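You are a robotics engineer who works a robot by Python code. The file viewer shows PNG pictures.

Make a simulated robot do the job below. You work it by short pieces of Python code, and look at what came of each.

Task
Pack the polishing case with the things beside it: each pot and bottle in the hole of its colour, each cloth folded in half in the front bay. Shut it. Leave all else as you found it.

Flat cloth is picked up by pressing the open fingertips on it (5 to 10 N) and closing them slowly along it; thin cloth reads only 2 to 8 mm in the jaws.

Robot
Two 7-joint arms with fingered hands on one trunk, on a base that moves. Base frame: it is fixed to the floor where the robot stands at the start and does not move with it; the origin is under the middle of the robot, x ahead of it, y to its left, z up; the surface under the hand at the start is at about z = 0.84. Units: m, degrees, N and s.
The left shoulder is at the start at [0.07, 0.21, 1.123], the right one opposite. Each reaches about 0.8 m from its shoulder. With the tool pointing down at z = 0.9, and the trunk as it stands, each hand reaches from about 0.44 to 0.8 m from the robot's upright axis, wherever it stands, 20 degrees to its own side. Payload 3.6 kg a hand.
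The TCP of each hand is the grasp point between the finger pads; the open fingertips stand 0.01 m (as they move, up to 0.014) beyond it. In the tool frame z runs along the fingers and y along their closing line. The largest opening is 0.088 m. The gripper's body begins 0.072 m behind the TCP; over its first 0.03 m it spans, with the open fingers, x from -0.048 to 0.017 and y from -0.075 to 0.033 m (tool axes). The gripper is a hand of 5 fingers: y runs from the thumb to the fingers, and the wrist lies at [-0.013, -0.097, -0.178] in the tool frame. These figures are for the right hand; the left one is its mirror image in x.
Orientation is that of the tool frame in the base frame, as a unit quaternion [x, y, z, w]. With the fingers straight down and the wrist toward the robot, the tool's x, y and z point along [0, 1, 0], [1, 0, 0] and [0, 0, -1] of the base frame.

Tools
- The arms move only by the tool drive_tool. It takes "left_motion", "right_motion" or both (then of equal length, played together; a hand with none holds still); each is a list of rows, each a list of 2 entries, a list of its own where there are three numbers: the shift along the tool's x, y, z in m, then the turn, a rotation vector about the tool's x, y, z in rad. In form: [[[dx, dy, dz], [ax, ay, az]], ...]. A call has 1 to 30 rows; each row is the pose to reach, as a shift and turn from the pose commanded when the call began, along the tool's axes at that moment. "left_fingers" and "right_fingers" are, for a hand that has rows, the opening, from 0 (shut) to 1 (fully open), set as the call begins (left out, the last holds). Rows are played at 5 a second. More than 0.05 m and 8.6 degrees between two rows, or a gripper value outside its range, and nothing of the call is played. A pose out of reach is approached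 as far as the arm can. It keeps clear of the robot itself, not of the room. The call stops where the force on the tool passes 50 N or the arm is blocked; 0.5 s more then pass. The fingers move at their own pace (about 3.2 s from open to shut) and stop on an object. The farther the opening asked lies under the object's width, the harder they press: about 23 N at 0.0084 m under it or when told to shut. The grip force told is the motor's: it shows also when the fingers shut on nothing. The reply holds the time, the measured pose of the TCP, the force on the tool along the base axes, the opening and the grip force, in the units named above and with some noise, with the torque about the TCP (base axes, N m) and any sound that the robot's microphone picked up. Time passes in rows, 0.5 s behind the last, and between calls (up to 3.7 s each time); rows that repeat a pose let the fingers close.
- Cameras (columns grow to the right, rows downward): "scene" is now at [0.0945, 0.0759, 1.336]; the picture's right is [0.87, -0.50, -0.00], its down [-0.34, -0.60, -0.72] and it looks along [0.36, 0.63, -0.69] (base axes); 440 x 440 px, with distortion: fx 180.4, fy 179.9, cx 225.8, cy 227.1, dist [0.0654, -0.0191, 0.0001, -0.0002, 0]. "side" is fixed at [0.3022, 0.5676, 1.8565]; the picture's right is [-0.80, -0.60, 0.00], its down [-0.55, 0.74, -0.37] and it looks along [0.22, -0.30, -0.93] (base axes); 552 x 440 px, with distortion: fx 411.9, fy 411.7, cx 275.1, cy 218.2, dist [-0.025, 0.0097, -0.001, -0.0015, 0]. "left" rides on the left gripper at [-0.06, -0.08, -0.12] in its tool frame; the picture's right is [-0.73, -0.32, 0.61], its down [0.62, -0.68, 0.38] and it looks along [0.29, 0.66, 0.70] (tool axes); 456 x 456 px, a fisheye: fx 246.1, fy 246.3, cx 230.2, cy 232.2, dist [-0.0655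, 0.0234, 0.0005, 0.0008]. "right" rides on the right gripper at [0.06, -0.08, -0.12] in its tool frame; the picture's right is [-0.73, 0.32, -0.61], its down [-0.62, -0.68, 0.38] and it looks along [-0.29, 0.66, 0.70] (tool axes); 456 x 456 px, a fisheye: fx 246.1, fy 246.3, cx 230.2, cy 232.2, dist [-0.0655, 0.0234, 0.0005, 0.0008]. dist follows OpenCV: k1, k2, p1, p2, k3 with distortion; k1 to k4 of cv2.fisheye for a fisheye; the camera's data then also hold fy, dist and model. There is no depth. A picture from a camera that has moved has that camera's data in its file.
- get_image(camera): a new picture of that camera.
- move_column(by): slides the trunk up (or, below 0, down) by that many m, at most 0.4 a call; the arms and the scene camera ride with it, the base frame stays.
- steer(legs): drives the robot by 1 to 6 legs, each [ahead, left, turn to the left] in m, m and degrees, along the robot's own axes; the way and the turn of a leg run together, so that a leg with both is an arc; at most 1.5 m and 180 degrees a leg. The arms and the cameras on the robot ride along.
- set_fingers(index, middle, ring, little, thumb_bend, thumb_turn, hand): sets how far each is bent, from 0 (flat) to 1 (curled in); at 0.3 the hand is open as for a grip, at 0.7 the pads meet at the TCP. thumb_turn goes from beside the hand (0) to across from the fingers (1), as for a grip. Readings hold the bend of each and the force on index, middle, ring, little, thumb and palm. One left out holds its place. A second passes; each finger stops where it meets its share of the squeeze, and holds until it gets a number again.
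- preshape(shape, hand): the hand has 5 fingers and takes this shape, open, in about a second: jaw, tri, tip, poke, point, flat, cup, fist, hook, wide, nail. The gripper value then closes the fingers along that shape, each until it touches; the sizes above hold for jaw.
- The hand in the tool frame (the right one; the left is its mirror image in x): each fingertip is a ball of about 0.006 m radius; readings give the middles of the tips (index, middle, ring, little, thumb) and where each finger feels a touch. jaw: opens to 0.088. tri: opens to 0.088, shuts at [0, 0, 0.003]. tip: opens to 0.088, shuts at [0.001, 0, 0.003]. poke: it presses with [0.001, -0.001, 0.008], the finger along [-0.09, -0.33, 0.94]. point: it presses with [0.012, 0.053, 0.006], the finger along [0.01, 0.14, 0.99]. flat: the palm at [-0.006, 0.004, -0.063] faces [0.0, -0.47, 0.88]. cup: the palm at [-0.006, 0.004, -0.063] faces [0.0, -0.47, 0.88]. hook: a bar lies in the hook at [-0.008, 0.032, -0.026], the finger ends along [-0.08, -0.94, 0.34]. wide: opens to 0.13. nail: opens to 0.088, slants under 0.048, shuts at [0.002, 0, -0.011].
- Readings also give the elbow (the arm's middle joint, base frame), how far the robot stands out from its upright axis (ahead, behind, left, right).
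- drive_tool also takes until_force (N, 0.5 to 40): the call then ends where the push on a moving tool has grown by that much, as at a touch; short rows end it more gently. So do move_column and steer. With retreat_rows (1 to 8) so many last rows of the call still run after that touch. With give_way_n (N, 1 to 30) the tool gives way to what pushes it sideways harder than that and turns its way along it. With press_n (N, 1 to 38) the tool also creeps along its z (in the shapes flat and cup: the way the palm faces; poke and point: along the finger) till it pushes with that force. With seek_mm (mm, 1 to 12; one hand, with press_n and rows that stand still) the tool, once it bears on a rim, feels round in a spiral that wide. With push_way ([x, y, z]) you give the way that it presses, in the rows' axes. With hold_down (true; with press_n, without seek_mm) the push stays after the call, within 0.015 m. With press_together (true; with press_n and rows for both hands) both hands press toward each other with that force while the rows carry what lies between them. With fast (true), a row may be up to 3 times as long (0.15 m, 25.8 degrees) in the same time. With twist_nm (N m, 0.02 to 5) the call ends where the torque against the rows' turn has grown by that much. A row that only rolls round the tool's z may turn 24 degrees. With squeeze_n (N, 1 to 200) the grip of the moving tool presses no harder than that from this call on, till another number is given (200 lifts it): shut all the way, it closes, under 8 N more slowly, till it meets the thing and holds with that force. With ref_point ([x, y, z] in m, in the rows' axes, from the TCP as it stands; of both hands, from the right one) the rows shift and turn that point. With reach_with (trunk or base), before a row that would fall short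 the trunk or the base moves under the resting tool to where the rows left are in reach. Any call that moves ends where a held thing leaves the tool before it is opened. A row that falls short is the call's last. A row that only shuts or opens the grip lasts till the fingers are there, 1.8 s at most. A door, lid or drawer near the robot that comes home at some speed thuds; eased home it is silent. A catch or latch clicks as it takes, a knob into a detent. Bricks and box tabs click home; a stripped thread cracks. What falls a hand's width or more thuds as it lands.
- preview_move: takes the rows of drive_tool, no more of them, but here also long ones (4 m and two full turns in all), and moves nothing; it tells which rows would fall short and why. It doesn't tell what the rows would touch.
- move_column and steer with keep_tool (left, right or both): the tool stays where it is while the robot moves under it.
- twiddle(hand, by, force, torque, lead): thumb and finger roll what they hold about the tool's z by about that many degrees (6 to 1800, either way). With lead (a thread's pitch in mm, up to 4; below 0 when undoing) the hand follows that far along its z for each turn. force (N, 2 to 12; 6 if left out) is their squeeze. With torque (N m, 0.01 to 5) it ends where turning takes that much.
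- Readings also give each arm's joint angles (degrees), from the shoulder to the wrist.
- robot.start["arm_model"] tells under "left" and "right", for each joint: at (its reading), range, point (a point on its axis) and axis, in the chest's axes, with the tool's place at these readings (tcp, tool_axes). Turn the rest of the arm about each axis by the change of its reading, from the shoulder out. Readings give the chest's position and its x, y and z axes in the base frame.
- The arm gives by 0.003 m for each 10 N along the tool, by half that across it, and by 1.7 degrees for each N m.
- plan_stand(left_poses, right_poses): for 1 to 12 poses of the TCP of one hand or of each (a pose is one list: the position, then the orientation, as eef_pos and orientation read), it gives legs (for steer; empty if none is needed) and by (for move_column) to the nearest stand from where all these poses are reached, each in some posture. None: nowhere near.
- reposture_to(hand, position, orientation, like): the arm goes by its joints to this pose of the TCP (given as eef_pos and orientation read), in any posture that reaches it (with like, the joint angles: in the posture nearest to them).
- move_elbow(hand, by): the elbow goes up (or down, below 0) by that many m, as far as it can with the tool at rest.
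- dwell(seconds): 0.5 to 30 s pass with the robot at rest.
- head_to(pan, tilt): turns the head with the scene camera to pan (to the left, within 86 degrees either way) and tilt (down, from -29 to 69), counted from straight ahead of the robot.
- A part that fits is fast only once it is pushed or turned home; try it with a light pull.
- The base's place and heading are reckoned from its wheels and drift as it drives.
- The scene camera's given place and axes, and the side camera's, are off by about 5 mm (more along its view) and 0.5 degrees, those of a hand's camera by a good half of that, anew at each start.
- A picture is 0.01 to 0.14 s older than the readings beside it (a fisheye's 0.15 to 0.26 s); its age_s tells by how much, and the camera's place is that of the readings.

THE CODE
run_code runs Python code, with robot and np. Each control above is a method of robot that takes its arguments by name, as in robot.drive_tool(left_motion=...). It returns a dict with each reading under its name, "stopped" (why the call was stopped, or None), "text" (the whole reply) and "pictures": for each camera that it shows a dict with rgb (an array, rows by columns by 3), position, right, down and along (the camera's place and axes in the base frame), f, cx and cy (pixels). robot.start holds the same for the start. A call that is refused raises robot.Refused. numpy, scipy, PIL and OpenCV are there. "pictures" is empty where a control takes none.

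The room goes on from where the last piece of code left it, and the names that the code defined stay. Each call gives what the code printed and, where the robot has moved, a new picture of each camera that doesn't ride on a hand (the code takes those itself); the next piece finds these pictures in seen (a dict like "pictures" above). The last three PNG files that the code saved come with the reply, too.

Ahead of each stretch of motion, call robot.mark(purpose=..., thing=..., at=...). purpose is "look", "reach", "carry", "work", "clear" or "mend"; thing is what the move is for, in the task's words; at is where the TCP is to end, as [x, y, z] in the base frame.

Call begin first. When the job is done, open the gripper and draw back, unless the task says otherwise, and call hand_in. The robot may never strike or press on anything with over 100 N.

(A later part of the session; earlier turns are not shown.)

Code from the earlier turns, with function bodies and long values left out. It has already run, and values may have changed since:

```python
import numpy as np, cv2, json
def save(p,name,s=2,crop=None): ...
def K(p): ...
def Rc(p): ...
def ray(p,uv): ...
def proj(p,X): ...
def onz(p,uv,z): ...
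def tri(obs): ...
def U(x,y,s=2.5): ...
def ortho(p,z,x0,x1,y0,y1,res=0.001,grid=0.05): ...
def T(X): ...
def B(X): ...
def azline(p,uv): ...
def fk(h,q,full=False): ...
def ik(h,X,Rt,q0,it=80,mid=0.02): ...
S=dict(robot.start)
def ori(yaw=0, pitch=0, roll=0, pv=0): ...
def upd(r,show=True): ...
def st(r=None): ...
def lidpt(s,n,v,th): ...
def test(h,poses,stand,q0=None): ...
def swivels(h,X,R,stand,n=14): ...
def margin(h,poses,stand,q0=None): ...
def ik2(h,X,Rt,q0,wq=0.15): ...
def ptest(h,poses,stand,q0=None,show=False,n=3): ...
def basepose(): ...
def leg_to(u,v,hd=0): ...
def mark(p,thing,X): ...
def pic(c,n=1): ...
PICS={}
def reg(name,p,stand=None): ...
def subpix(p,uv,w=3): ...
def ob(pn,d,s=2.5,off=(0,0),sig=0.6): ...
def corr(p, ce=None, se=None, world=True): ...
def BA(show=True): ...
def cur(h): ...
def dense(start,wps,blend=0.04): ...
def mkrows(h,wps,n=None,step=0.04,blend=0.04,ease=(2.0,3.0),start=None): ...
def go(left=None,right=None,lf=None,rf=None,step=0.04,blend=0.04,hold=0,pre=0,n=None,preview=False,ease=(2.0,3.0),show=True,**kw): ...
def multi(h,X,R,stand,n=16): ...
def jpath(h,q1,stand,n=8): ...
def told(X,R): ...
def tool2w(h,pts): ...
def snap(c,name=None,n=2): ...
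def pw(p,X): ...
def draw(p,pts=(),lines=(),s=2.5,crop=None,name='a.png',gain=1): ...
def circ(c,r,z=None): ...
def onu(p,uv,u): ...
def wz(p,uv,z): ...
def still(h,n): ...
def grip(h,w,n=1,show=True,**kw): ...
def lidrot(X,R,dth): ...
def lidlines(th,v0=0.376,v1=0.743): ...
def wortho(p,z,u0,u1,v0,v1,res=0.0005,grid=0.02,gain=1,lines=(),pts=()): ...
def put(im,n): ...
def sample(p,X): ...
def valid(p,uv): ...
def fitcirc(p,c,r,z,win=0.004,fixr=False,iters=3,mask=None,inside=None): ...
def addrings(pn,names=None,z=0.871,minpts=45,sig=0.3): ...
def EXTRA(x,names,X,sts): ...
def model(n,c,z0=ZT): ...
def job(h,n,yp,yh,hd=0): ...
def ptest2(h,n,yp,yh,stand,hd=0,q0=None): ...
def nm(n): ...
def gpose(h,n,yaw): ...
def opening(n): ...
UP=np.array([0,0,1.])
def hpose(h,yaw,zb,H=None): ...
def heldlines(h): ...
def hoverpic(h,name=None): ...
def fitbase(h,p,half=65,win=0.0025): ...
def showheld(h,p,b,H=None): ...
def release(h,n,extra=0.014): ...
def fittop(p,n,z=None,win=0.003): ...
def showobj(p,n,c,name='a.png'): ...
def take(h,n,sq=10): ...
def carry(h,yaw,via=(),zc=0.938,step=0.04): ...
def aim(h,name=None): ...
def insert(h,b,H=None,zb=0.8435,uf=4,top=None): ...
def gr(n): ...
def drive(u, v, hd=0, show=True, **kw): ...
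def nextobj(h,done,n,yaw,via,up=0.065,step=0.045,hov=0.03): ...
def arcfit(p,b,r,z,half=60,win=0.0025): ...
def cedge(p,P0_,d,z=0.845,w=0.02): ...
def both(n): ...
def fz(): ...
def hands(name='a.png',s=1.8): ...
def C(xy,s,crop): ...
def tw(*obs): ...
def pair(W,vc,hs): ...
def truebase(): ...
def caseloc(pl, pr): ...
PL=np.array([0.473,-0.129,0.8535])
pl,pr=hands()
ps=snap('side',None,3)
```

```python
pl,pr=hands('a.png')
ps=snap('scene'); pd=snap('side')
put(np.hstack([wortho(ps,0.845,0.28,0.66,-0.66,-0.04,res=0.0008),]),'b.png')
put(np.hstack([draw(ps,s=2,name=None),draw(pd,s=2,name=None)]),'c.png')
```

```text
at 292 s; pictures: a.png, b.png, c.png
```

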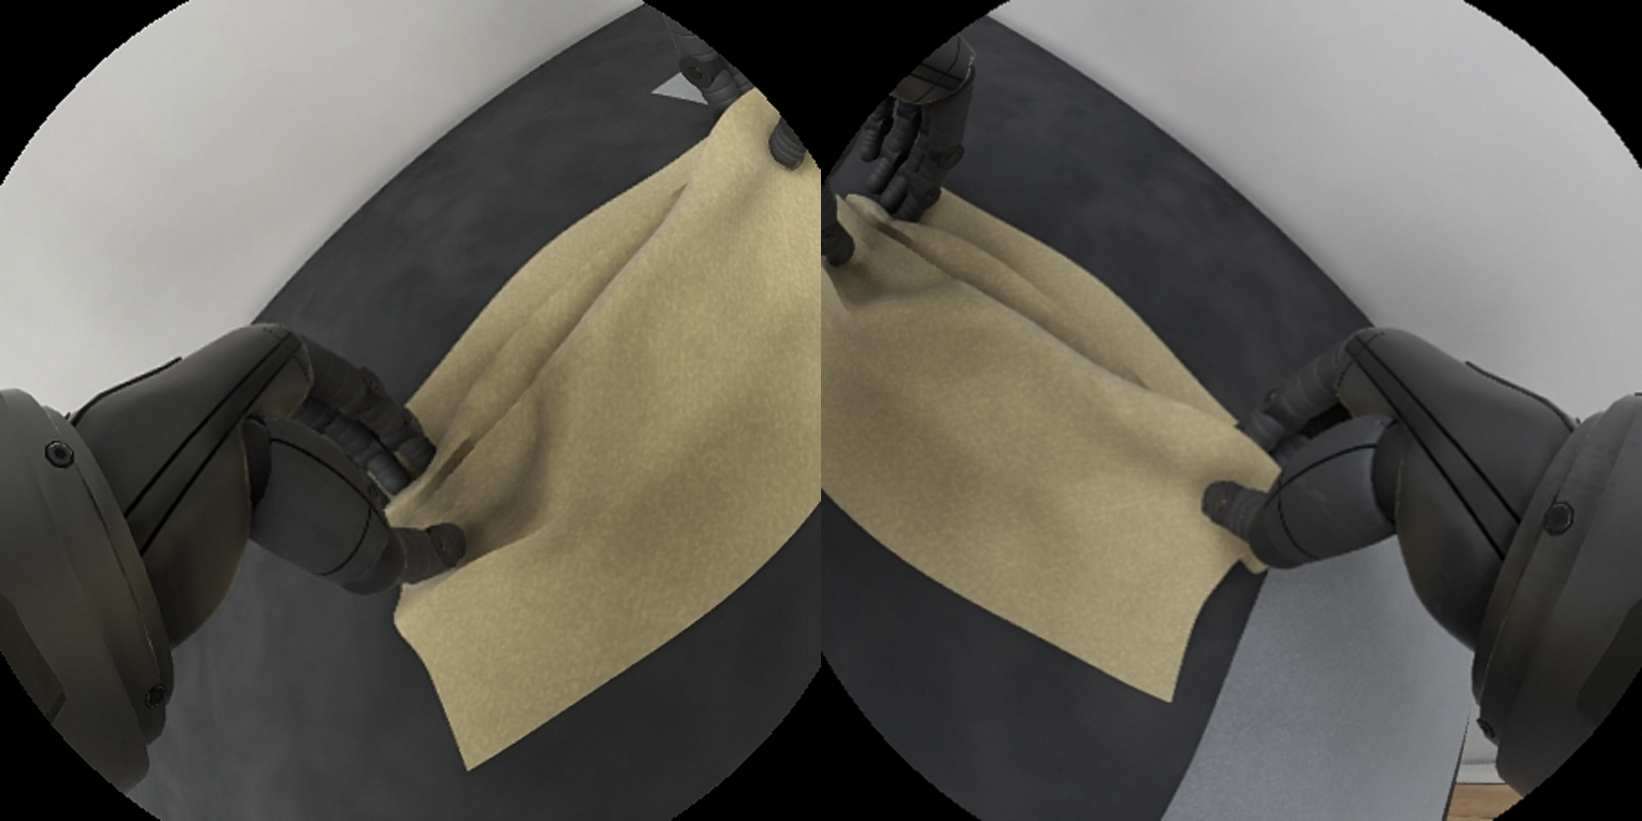

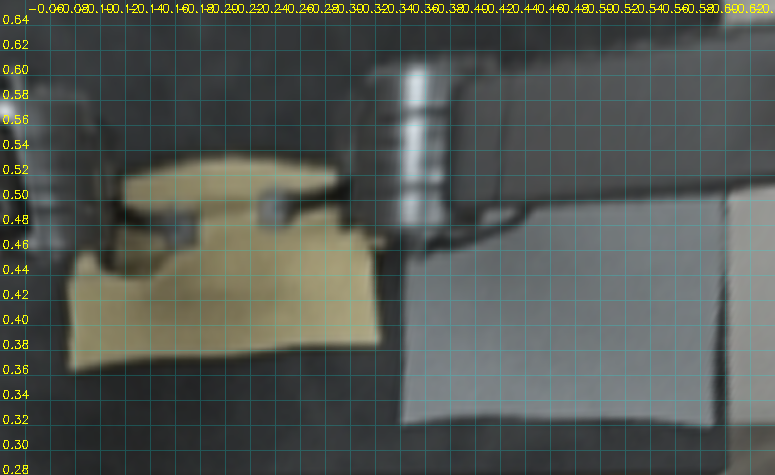

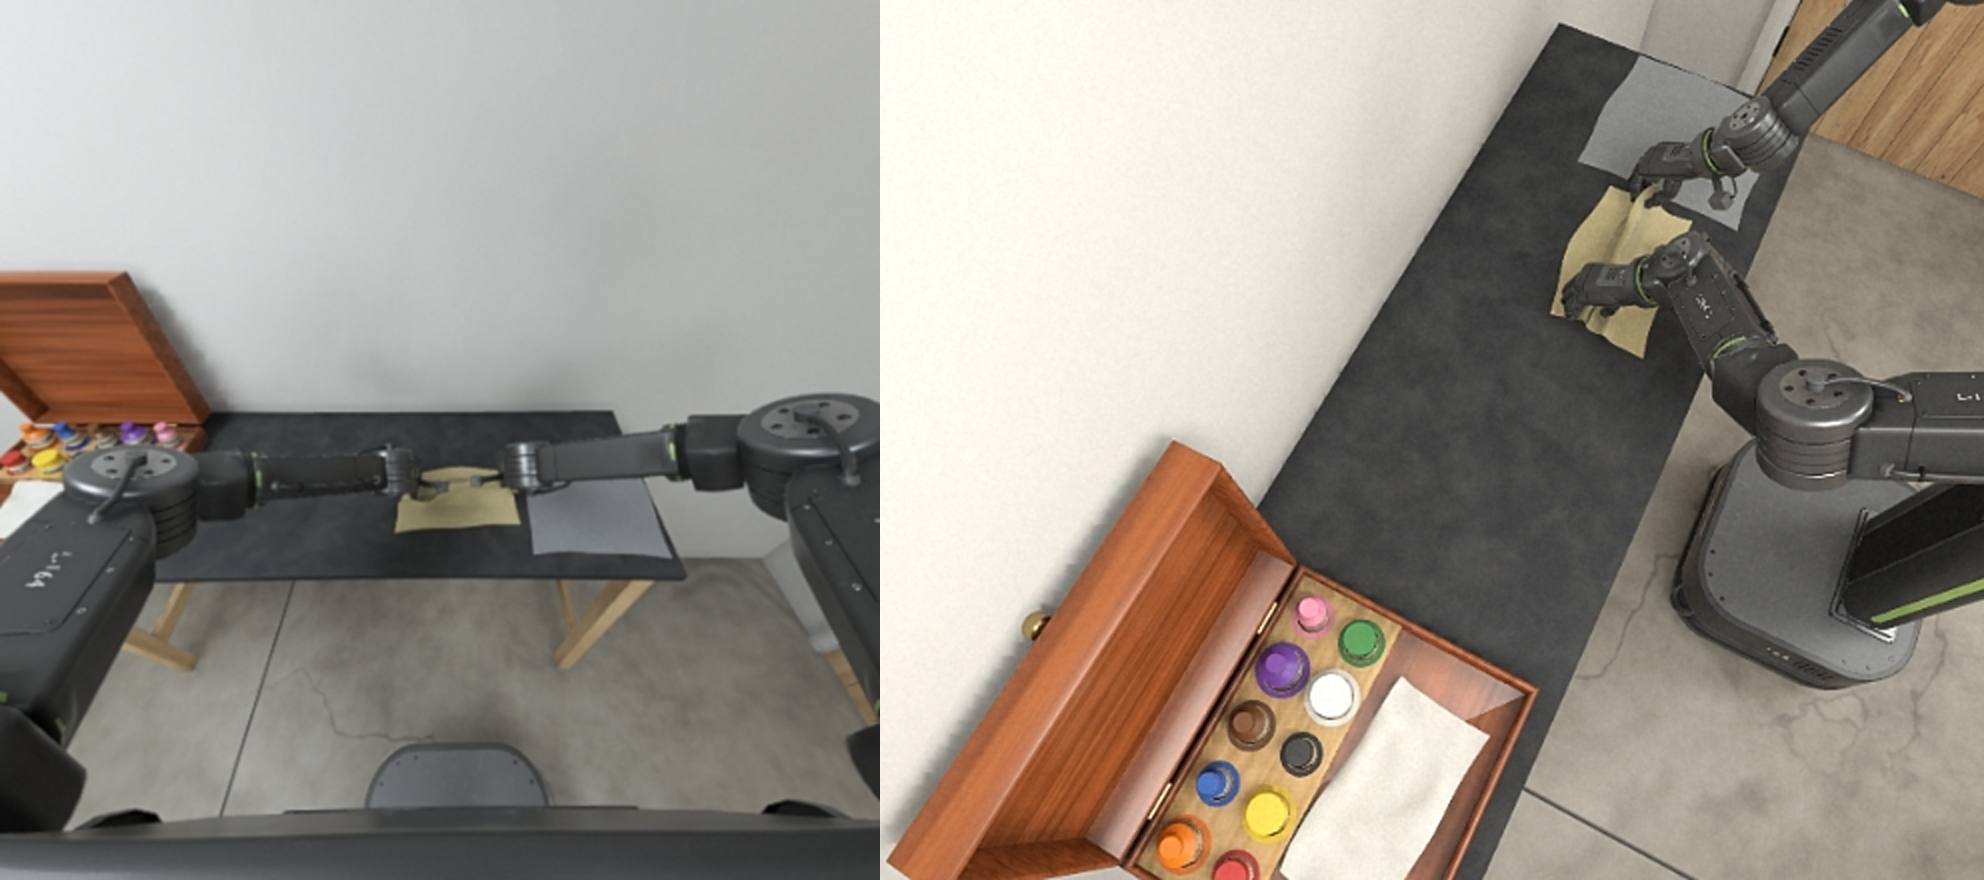

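```python
pd=snap('side',n=6)
put(draw(pd,s=8,crop=(320,75,420,190),name=None),'a.png')
pl=snap('left',n=4); pr=snap('right',n=4)
put(np.hstack([draw(pl,s=4.5,crop=(180,170,360,440),name=None,gain=1.3),draw(pr,s=4.5,crop=(0,40,180,310),name=None,gain=1.3)]),'b.png')
print(S['left_fingertips'] if 'left_fingertips' in S else [k for k in S])
```

```text
[[-0.0047, 0.0174, 0.0029], [0.0087, 0.0175, 0.0028], [0.0223, 0.0159, 0.0004], [0.0365, 0.0194, -0.0107], [-0.0003, -0.0167, 0.0022]]
at 292 s; pictures: a.png, b.png
```

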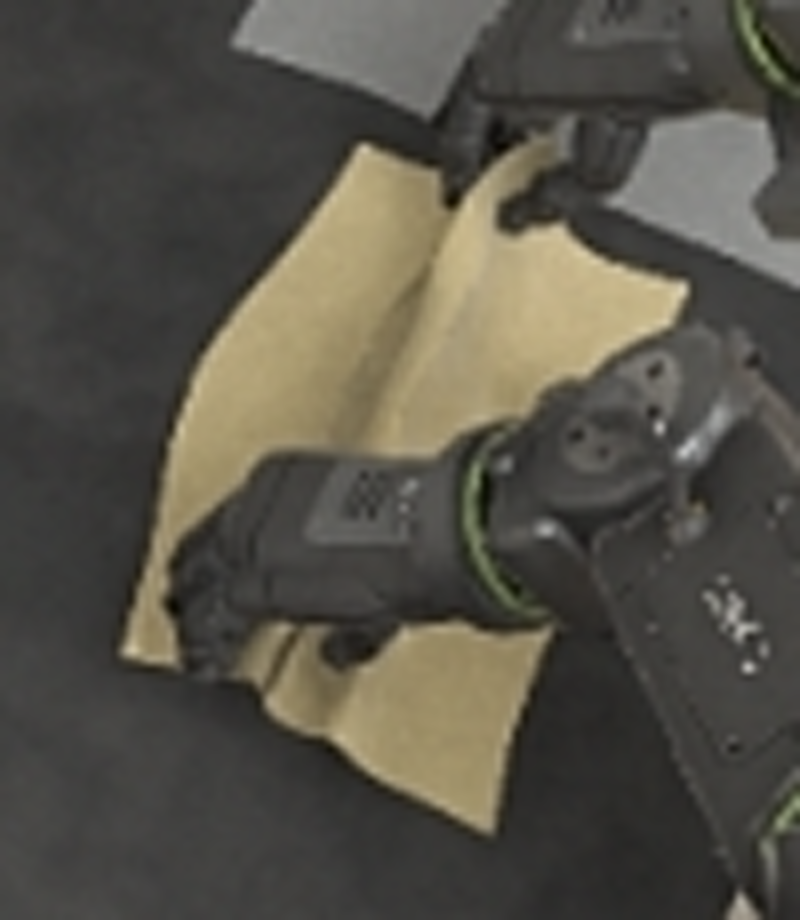

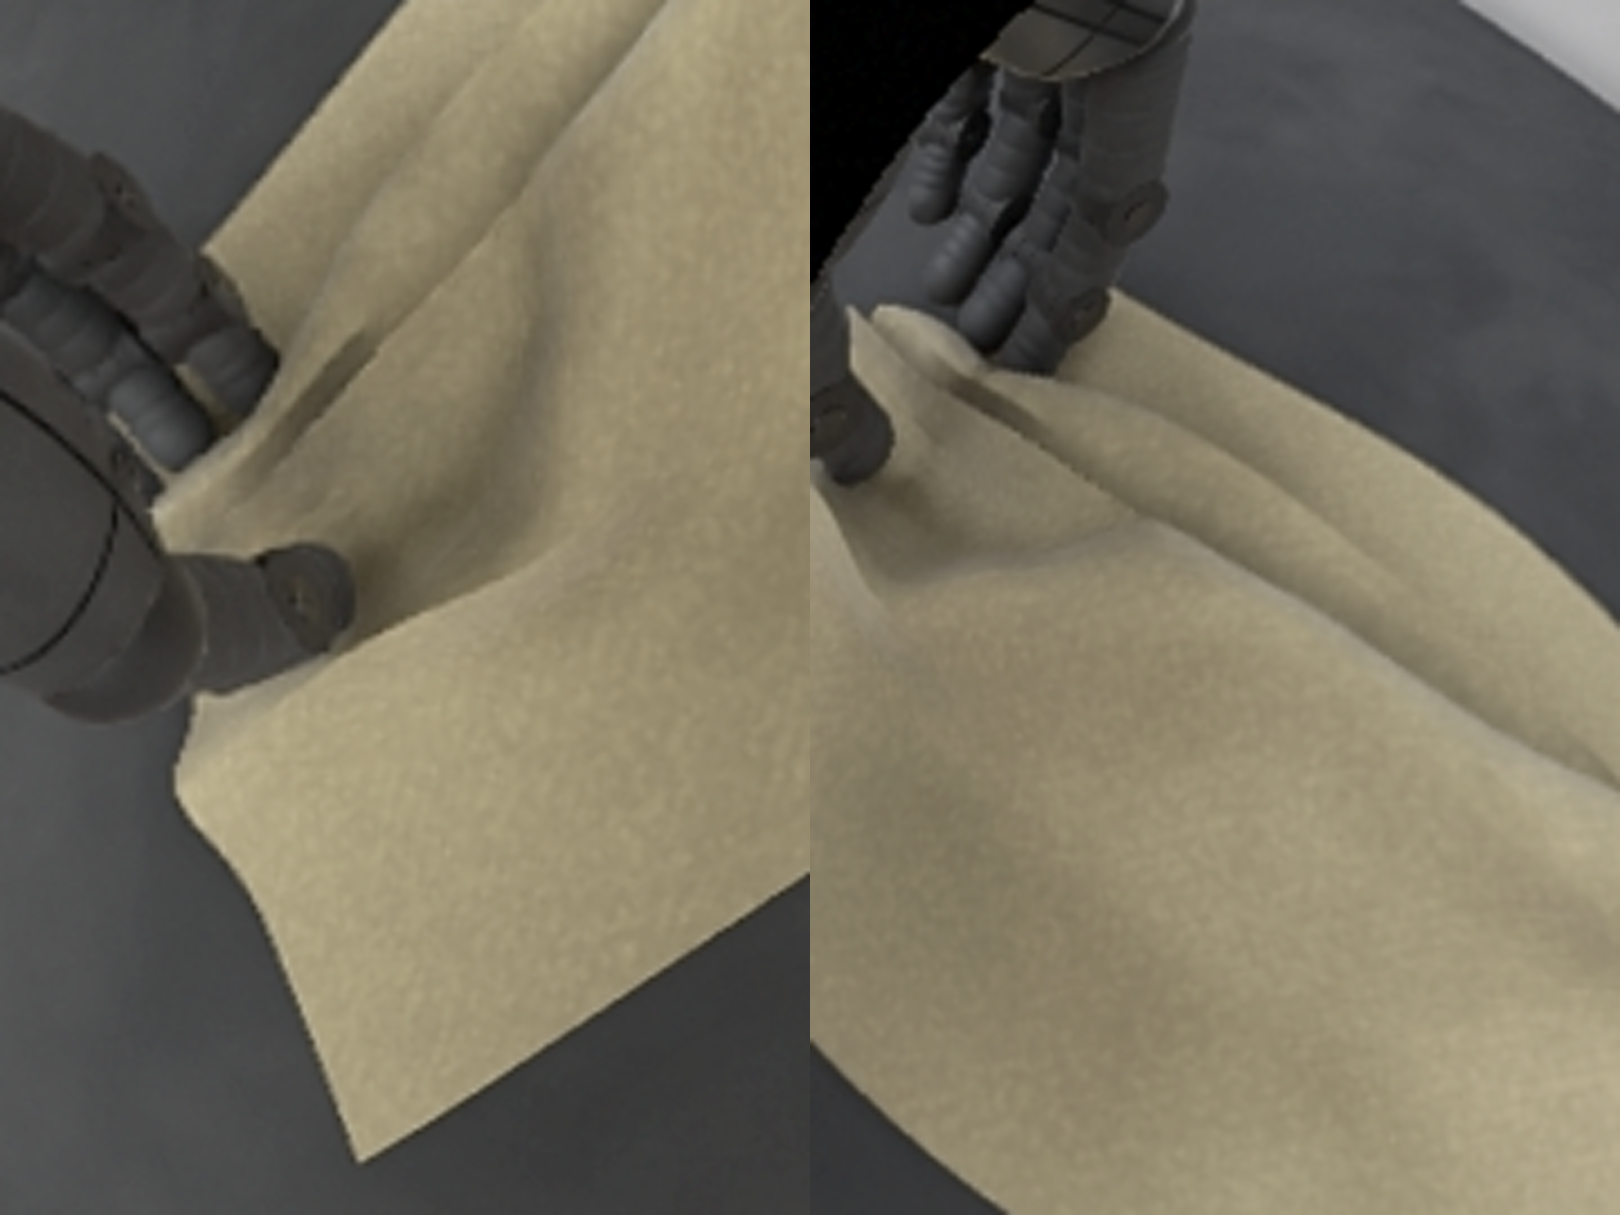

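```python
print(list(PICS.keys()))
p0=robot.start['pictures']; print(p0.keys())
sd=dict(pd); sd['rgb']=p0['side']['rgb']
put(np.hstack([wortho(sd,0.845,0.28,0.66,-0.66,-0.04,res=0.0008),wortho(pd,0.845,0.28,0.66,-0.66,-0.04,res=0.0008)]),'a.png')
cL=(180,170,360,440)
for nm,xy in dict(near=(360,1163),k1=(260,915),k2=(176,790),k3=(198,697),M=(152,512),far=(205,252)).items():
    print(nm,[wz(pl,C(xy,4.5,cL),z).round(4) for z in(0.845,0.855,0.865)])
cS=(320,75,420,190)
for nm,xy in dict(near=(495,835),k1=(380,780),k3=(328,738),t=(295,732),M2=(265,705),M1=(255,685),far=(121,657),farR=(360,145),nearR=(690,287)).items():
    print('side',nm,[wz(pd,C(xy,8,cS),z).round(4) for z in(0.845,0.855,0.865)])
```

```text
['scene0', 'right0', 'left0', 'side0', 'scene1', 'side1', 'left1', 'right1', 'right2', 'left2', 'right3', 'left3', 'side4', 'left4', 'scene4', 'right4', 'right5', 'right6', 'right7', 'right8', 'left9', 'left10', 'left11', 'left12', 'right13', 'right14', 'left14', 'right15', 'right16', 'right17', 'right18', 'right19', 'scene20', 'right20', 'left20', 'left21', 'right21', 'scene21', 'left22', 'right22']
dict_keys(['scene', 'right', 'left', 'side'])
near [array([ 0.3656, -0.0975,  0.845 ]), array([ 0.3667, -0.1043,  0.855 ]), array([ 0.3678, -0.1111,  0.865 ])]
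k1 [array([ 0.4062, -0.098 ,  0.845 ]), array([ 0.4042, -0.1048,  0.855 ]), array([ 0.4022, -0.1115,  0.865 ])]
k2 [array([ 0.4298, -0.092 ,  0.845 ]), array([ 0.4259, -0.0992,  0.855 ]), array([ 0.4221, -0.1064,  0.865 ])]
k3 [array([ 0.4412, -0.1015,  0.845 ]), array([ 0.4365, -0.108 ,  0.855 ]), array([ 0.4318, -0.1145,  0.865 ])]
M [array([ 0.4737, -0.1054,  0.845 ]), array([ 0.4665, -0.1116,  0.855 ]), array([ 0.4593, -0.1178,  0.865 ])]
far [array([ 0.5104, -0.1331,  0.845 ]), array([ 0.5004, -0.1371,  0.855 ]), array([ 0.4904, -0.1412,  0.865 ])]
side near [array([ 0.3658, -0.0944,  0.845 ]), array([ 0.366 , -0.0884,  0.855 ]), array([ 0.3663, -0.0823,  0.865 ])]
side k1 [array([ 0.4093, -0.0956,  0.845 ]), array([ 0.4091, -0.0896,  0.855 ]), array([ 0.4089, -0.0835,  0.865 ])]
side k3 [array([ 0.4318, -0.1024,  0.845 ]), array([ 0.4314, -0.0963,  0.855 ]), array([ 0.431 , -0.0902,  0.865 ])]
side t [array([ 0.443 , -0.0992,  0.845 ]), array([ 0.4425, -0.0931,  0.855 ]), array([ 0.442 , -0.0871,  0.865 ])]
side M2 [array([ 0.4566, -0.1042,  0.845 ]), array([ 0.4559, -0.0981,  0.855 ]), array([ 0.4553, -0.0919,  0.865 ])]
side M1 [array([ 0.4629, -0.1099,  0.845 ]), array([ 0.4622, -0.1037,  0.855 ]), array([ 0.4614, -0.0976,  0.865 ])]
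side far [array([ 0.5093, -0.0981,  0.845 ]), array([ 0.5081, -0.0921,  0.855 ]), array([ 0.5069, -0.086 ,  0.865 ])]
side farR [array([ 0.5211, -0.3442,  0.845 ]), array([ 0.5197, -0.3356,  0.855 ]), array([ 0.5184, -0.3271,  0.865 ])]
side nearR [array([ 0.3869, -0.3421,  0.845 ]), array([ 0.3869, -0.3336,  0.855 ]), array([ 0.387 , -0.3251,  0.865 ])]
at 292 s; pictures: a.png
```

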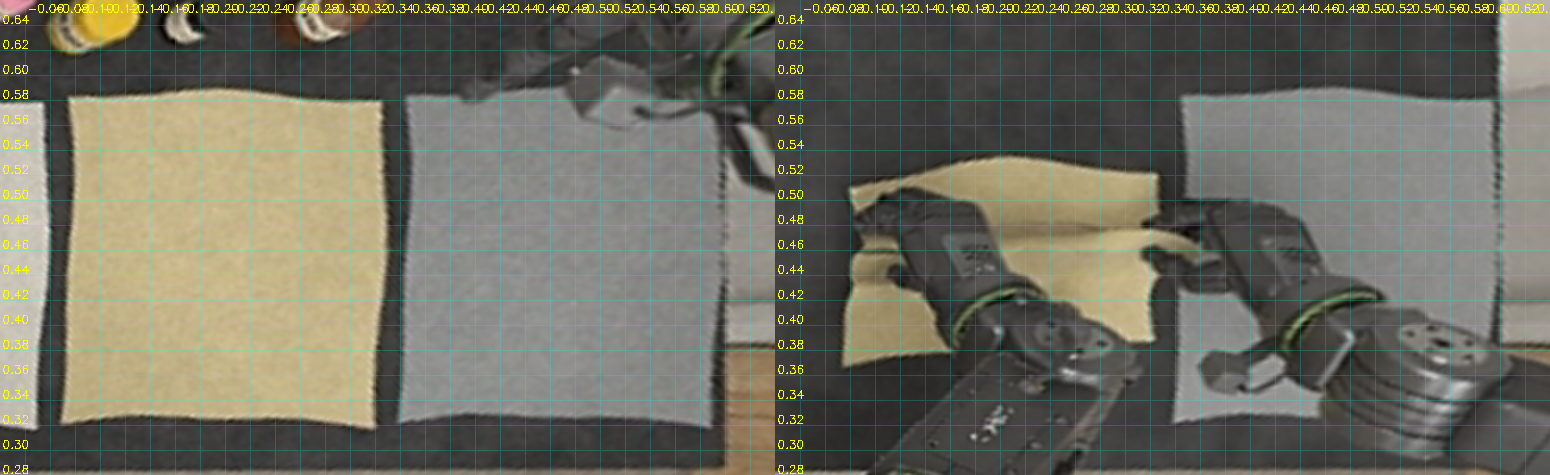

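```python
cR=(0,40,180,310)
print('split',tw((pl,C((522,200),4.5,cL)),(pr,C((1140-810,515),4.5,cR))))
print('dark end',tw((pl,C((370,335),4.5,cL)),(pr,C((955-810,380),4.5,cR))))
# dense plane sweep stereo on the cloth
def sweep(views,u0,u1,v0,v1,zs,res=0.001,win=11):
    best=None
    sc=[]
    for z in zs:
        ims=[cv2.cvtColor(wortho(p,z,u0,u1,v0,v1,res=res,grid=0),cv2.COLOR_RGB2GRAY).astype(np.float32) for p in views]
        a,b=ims[:2]
        f=lambda x:cv2.blur(x,(win,win))
        ma,mb=f(a),f(b); c=(f(a*b)-ma*mb)/np.sqrt((f(a*a)-ma*ma+1)*(f(b*b)-mb*mb+1))
        sc.append(c)
    sc=np.array(sc); return sc
zs=np.arange(0.84,0.92,0.002)
put(np.vstack([np.hstack([wortho(p,z,0.40,0.54,-0.28,-0.08,res=0.0004,gain=1.3) for p in(pl,pr,pd)]) for z in(0.855,0.865,0.875)]),'a.png')
```

```text
split (array([ 0.465 , -0.1818,  0.8612]), [0.0006, 0.0006])
dark end (array([ 0.439 , -0.1644,  0.8944]), [0.0003, 0.0003])
at 292 s; pictures: a.png
```

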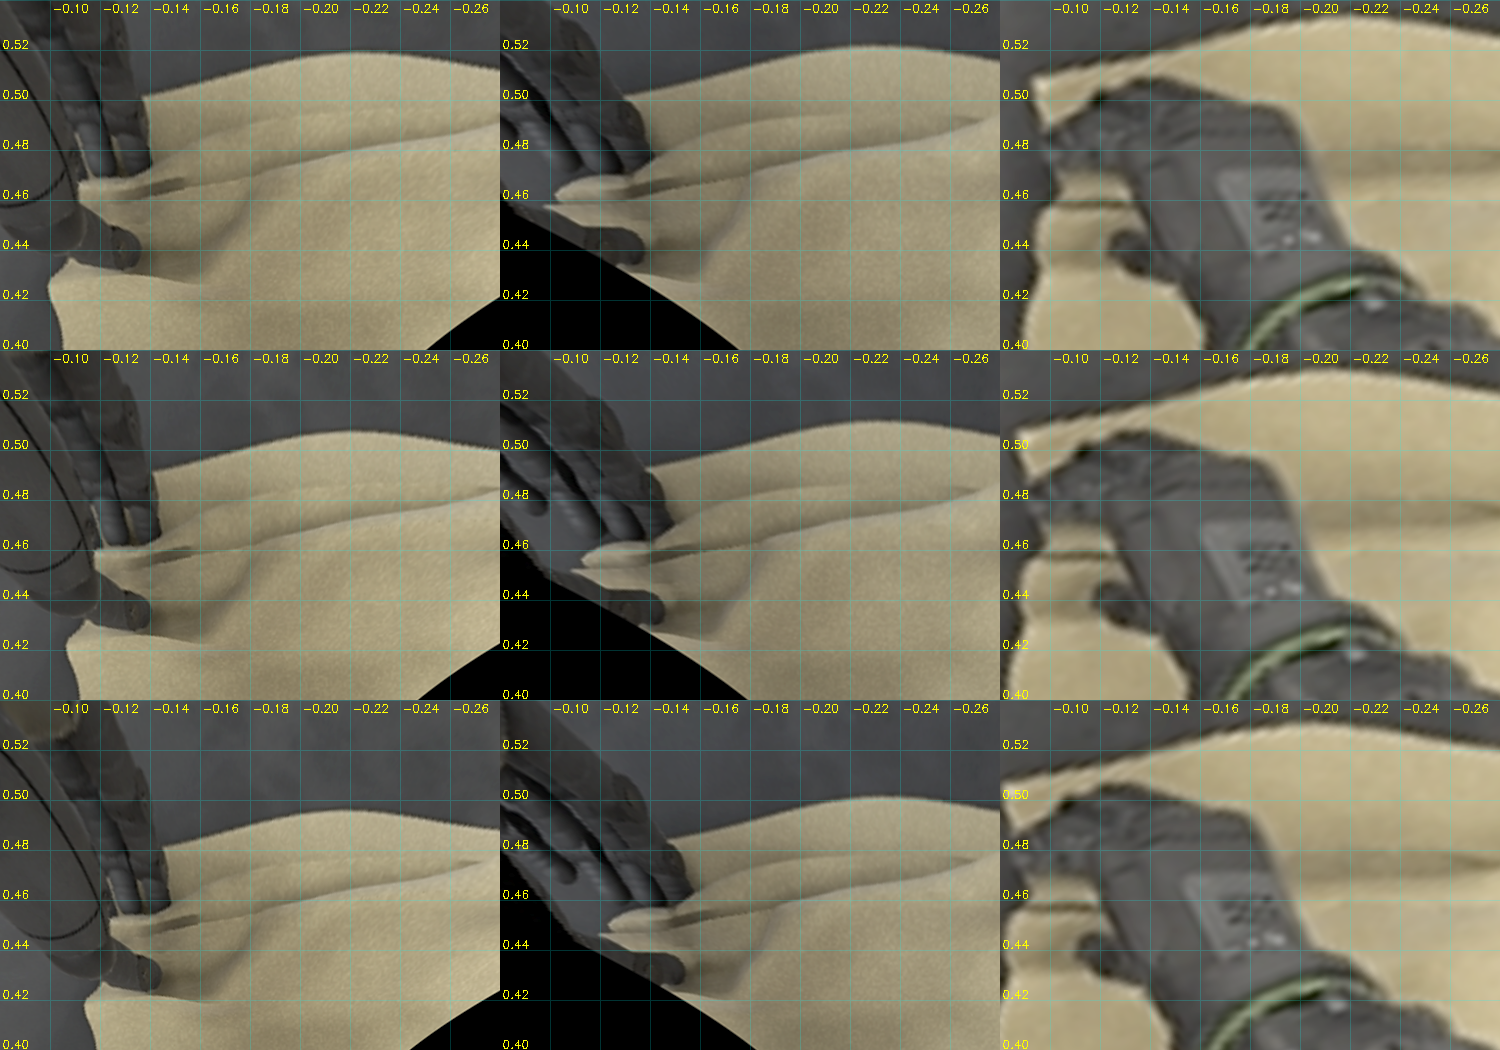

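```python
mark('mend','yellow cloth',[0.452,-0.145,0.905])
go(left=[([0.456,-0.131,0.885],ori(0)),([0.452,-0.145,0.905],ori(0))],right=[([0.454,-0.306,0.922],ori(0))],lf=0.5,step=0.012,blend=0.012)
pl,pr=hands('a.png'); pd=snap('side',n=4)
put(draw(pd,s=8,crop=(320,75,420,190),name=None),'b.png')
```

```text
t 294.1 stopped: None
  left [ 0.4517 -0.1451  0.9046] z [-0.  0. -1.] y [ 1. -0. -0.] F [ 0.3  0.5 -0.1] w 0.0438 g 0.0 q [  78   24 -108   87   39  -57   85]
  right [ 0.4541 -0.3063  0.9217] z [ 0.  0. -1.] y [1. 0. 0.] F [-0.1  0.1  0.2] w 0.0045 g 22.8 q [  88   27 -118   92 -137   54  -88]
  >> left joints allow a turn about the tool's z of: [40.0, -40.0] | right joints allow a turn about the tool's z of: [90.0, -40.0]
at 294 s; pictures: scene, side, a.png, b.png
```

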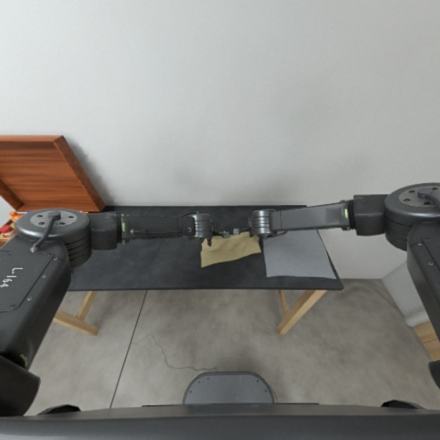

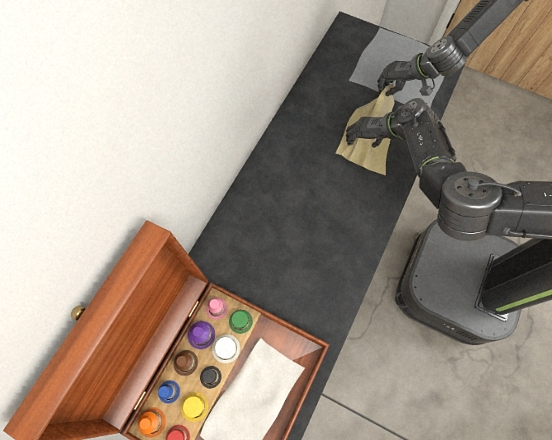

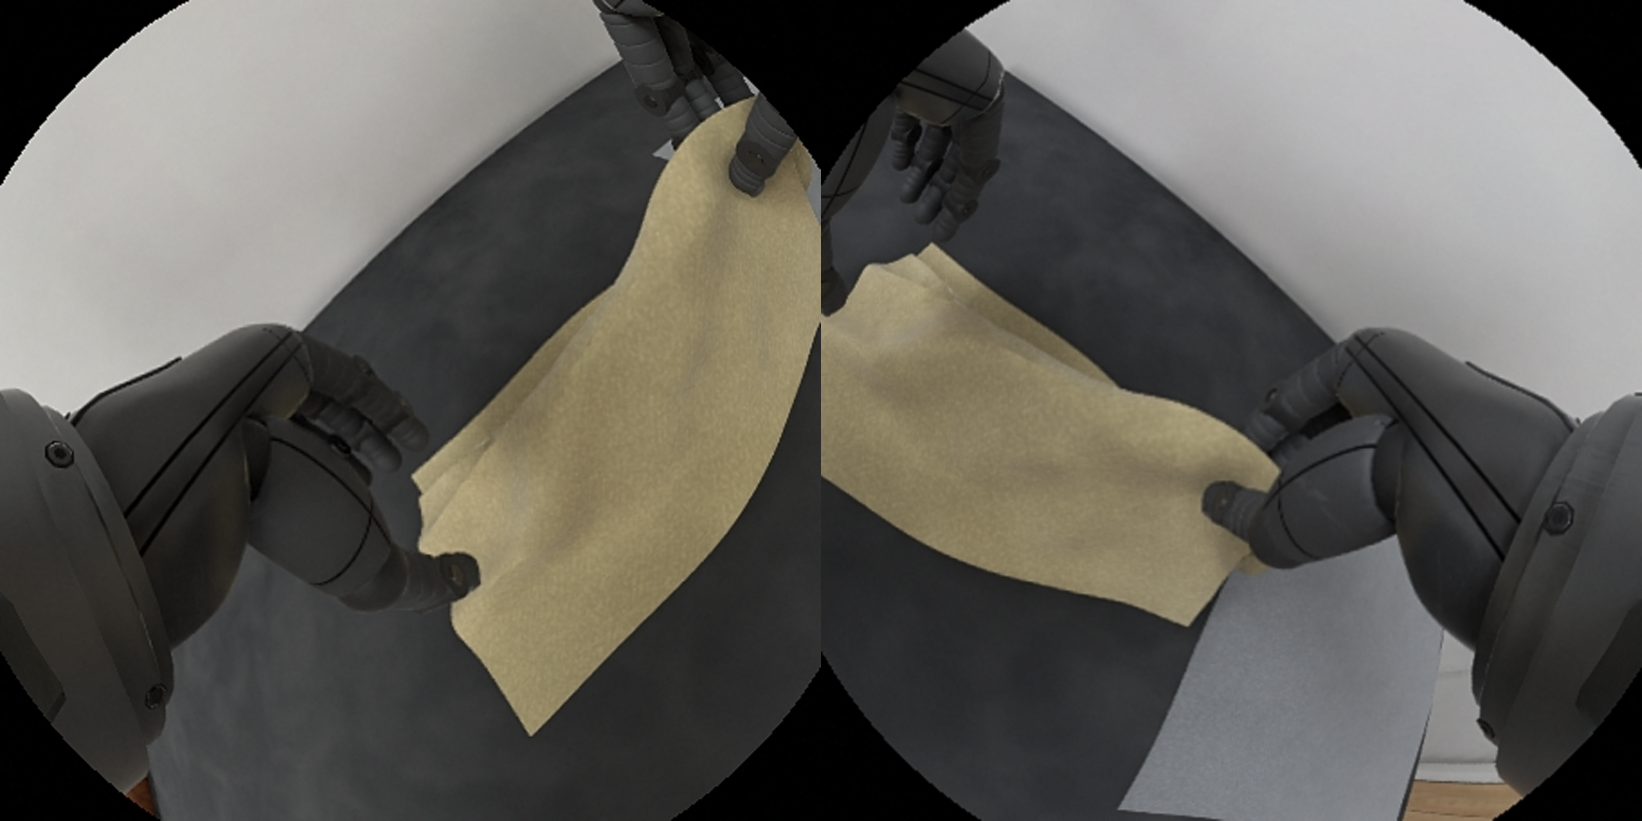

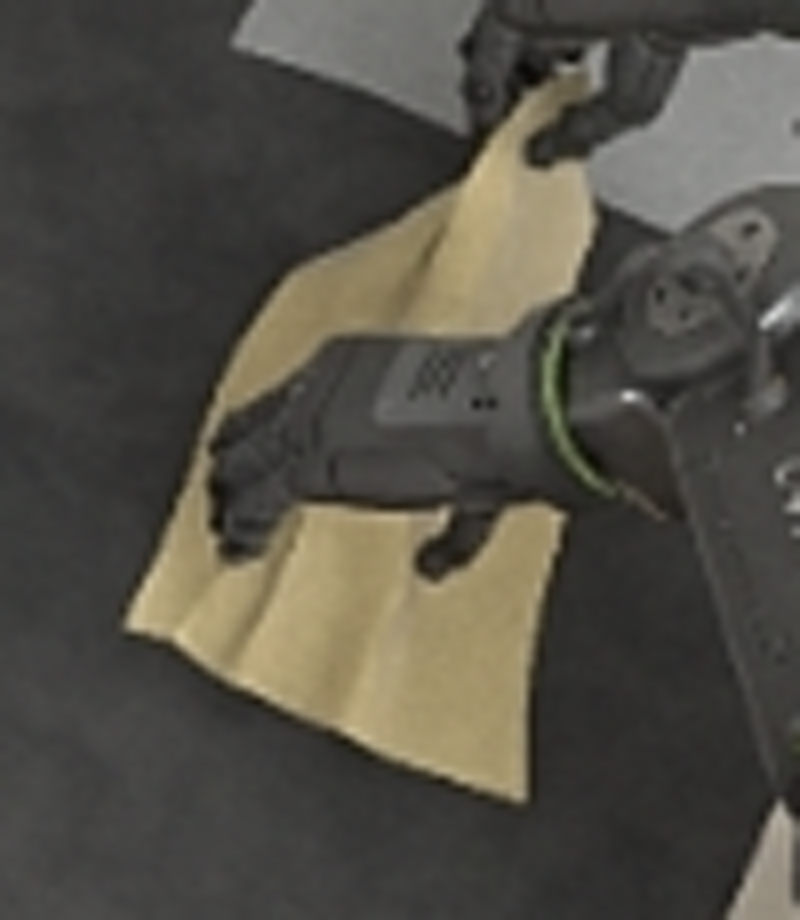

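```python
pl=snap('left',n=4); pr=snap('right',n=4); pd=snap('side',n=8)
def enh(im):
    g=cv2.cvtColor(im,cv2.COLOR_RGB2LAB); g[...,0]=cv2.createCLAHE(3.0,(3,3)).apply(g[...,0]); return cv2.cvtColor(g,cv2.COLOR_LAB2RGB)
put(np.vstack([np.hstack([enh(wortho(p,z,0.35,0.55,-0.28,-0.08,res=0.0004)) for p in(pl,pr,pd)]) for z in(0.85,0.865,0.88)]),'a.png')
put(np.hstack([enh(draw(pl,s=4.5,crop=(200,140,380,420),name=None)),enh(draw(pr,s=4.5,crop=(0,80,180,360),name=None))]),'b.png')
```

```text
at 294 s; pictures: a.png, b.png
```

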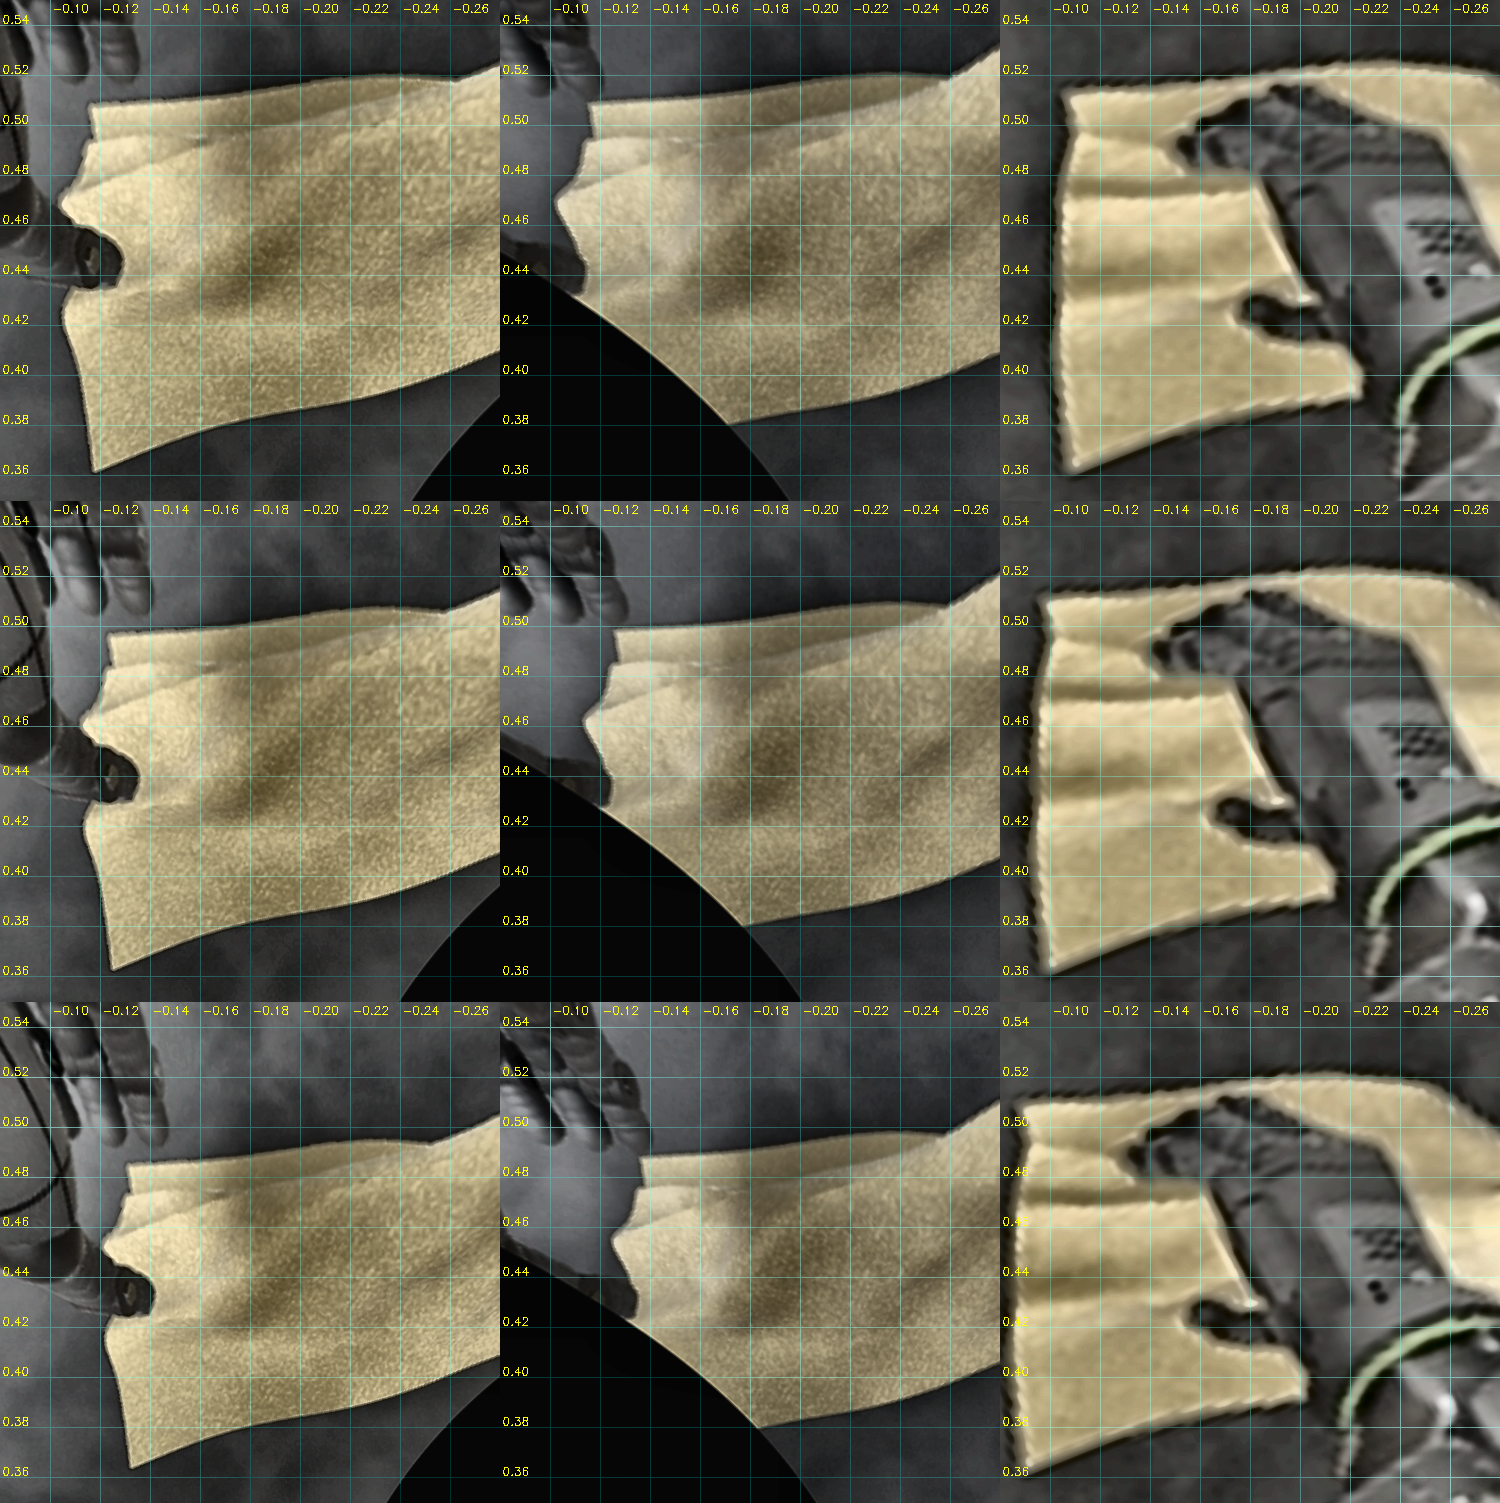

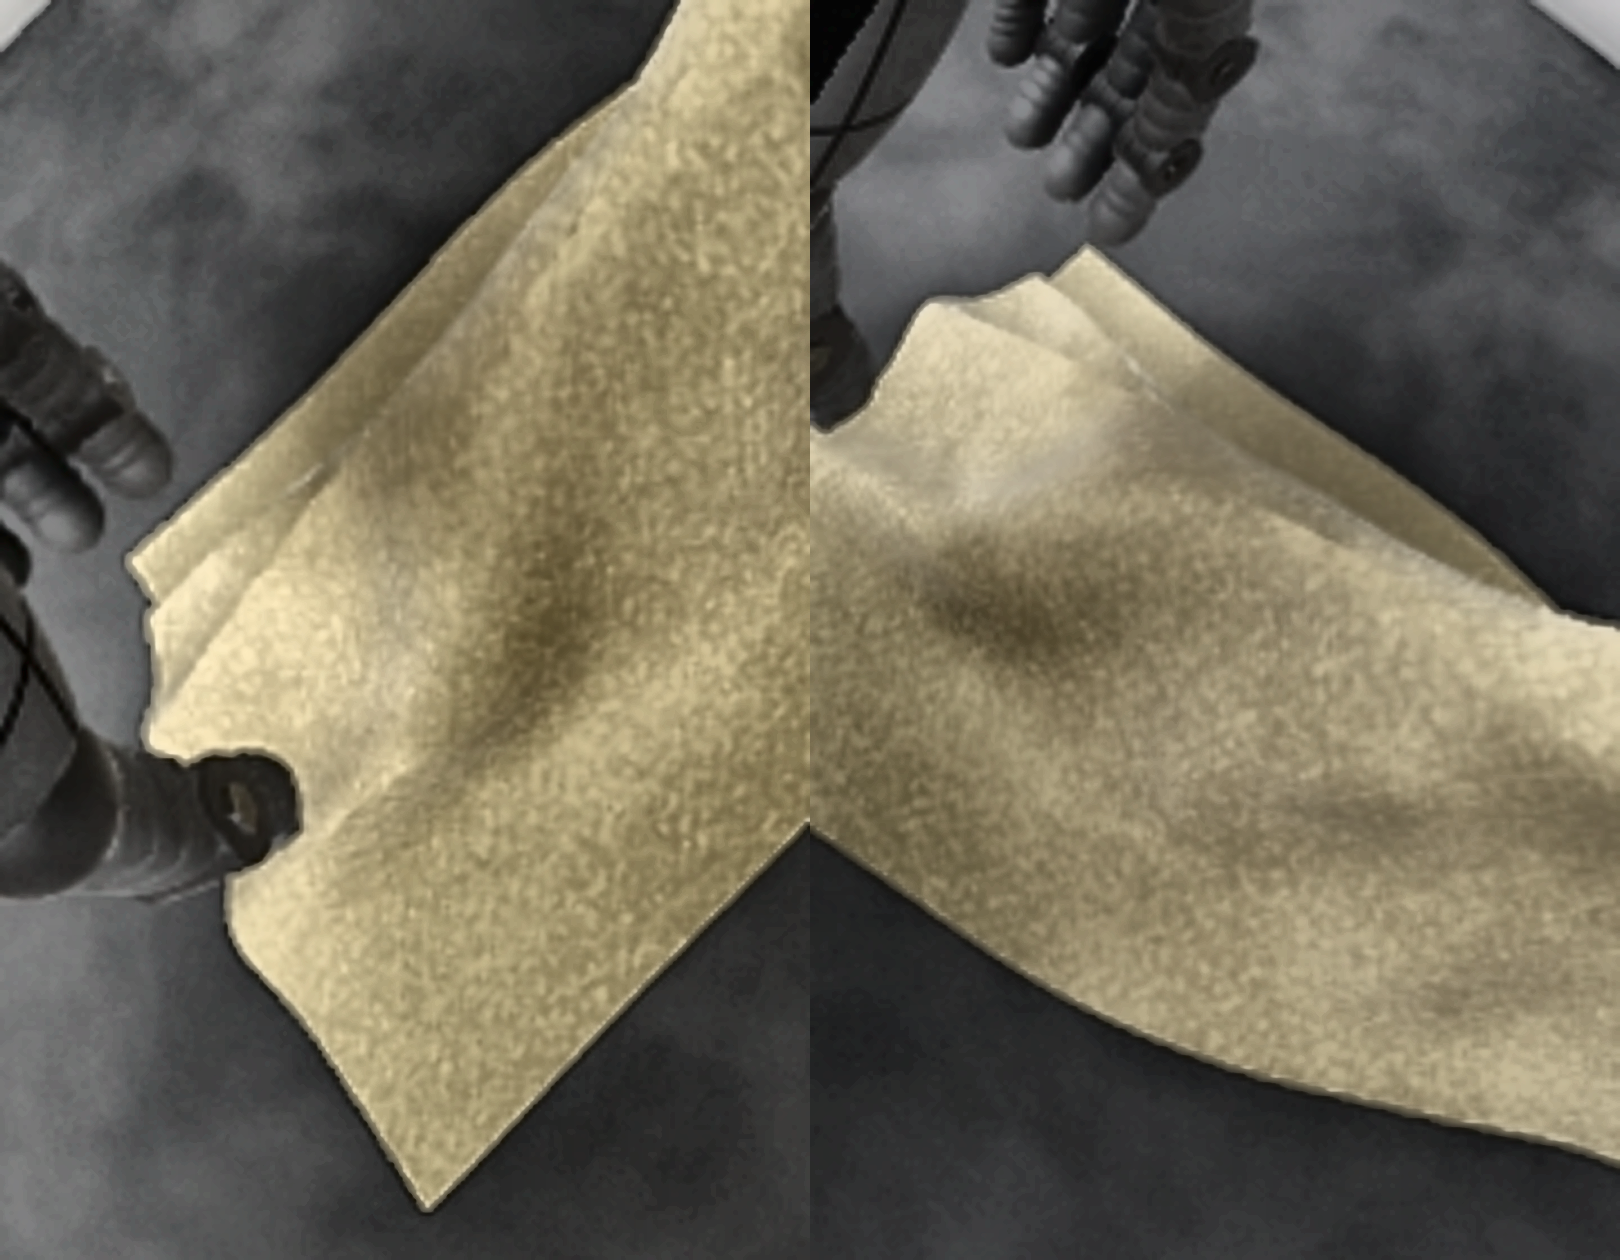

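```python
pl=snap('left',n=8); pr=snap('right',n=8)
zs=np.arange(0.838,0.93,0.001)
res=0.0006
def hp(im):
    g=cv2.cvtColor(im,cv2.COLOR_RGB2GRAY).astype(np.float32); g=cv2.GaussianBlur(g,(0,0),0.8); return g-cv2.GaussianBlur(g,(0,0),4)
sc=[]
for z in zs:
    a,b=[hp(wortho(p,z,0.35,0.53,-0.30,-0.10,res=res,grid=0)) for p in(pl,pr)]
    a=np.clip(a,-6,6); b=np.clip(b,-6,6)
    f=lambda x:cv2.GaussianBlur(x,(0,0),sigmaX=9,sigmaY=3)
    sc.append(f(a*b)/np.sqrt(f(a*a)*f(b*b)+1e-3))
sc=np.array(sc); print(sc.shape)
tiles=[]
for v in(-0.125,-0.14,-0.155,-0.17,-0.185,-0.20,-0.22,-0.24):
    c=int((-0.10-v)/res); im=sc[::-1,::-1,c]
    im=cv2.resize(np.clip(im*400,0,255).astype(np.uint8),(720,368)); im=cv2.cvtColor(im,cv2.COLOR_GRAY2RGB)
    for u in np.arange(0.36,0.53,0.02):
        x=int((u-0.35)*4000); cv2.line(im,(x,358),(x,368),(255,255,0)); cv2.putText(im,'%.2f'%u,(x-14,355),0,.4,(255,255,0))
    for z in np.arange(0.85,0.93,0.01):
        y=int((0.9295-z)*4000); cv2.line(im,(0,y),(10,y),(255,255,0)); cv2.putText(im,'%.2f'%z,(12,y+4),0,.4,(255,255,0))
    cv2.putText(im,'v=%.3f'%v,(600,20),0,.6,(0,255,0)); tiles.append(im)
put(np.vstack([np.hstack(tiles[i:i+2]) for i in(0,2,4,6)]),'a.png')
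```

```text
(93, 301, 334)
at 294 s; pictures: a.png
```

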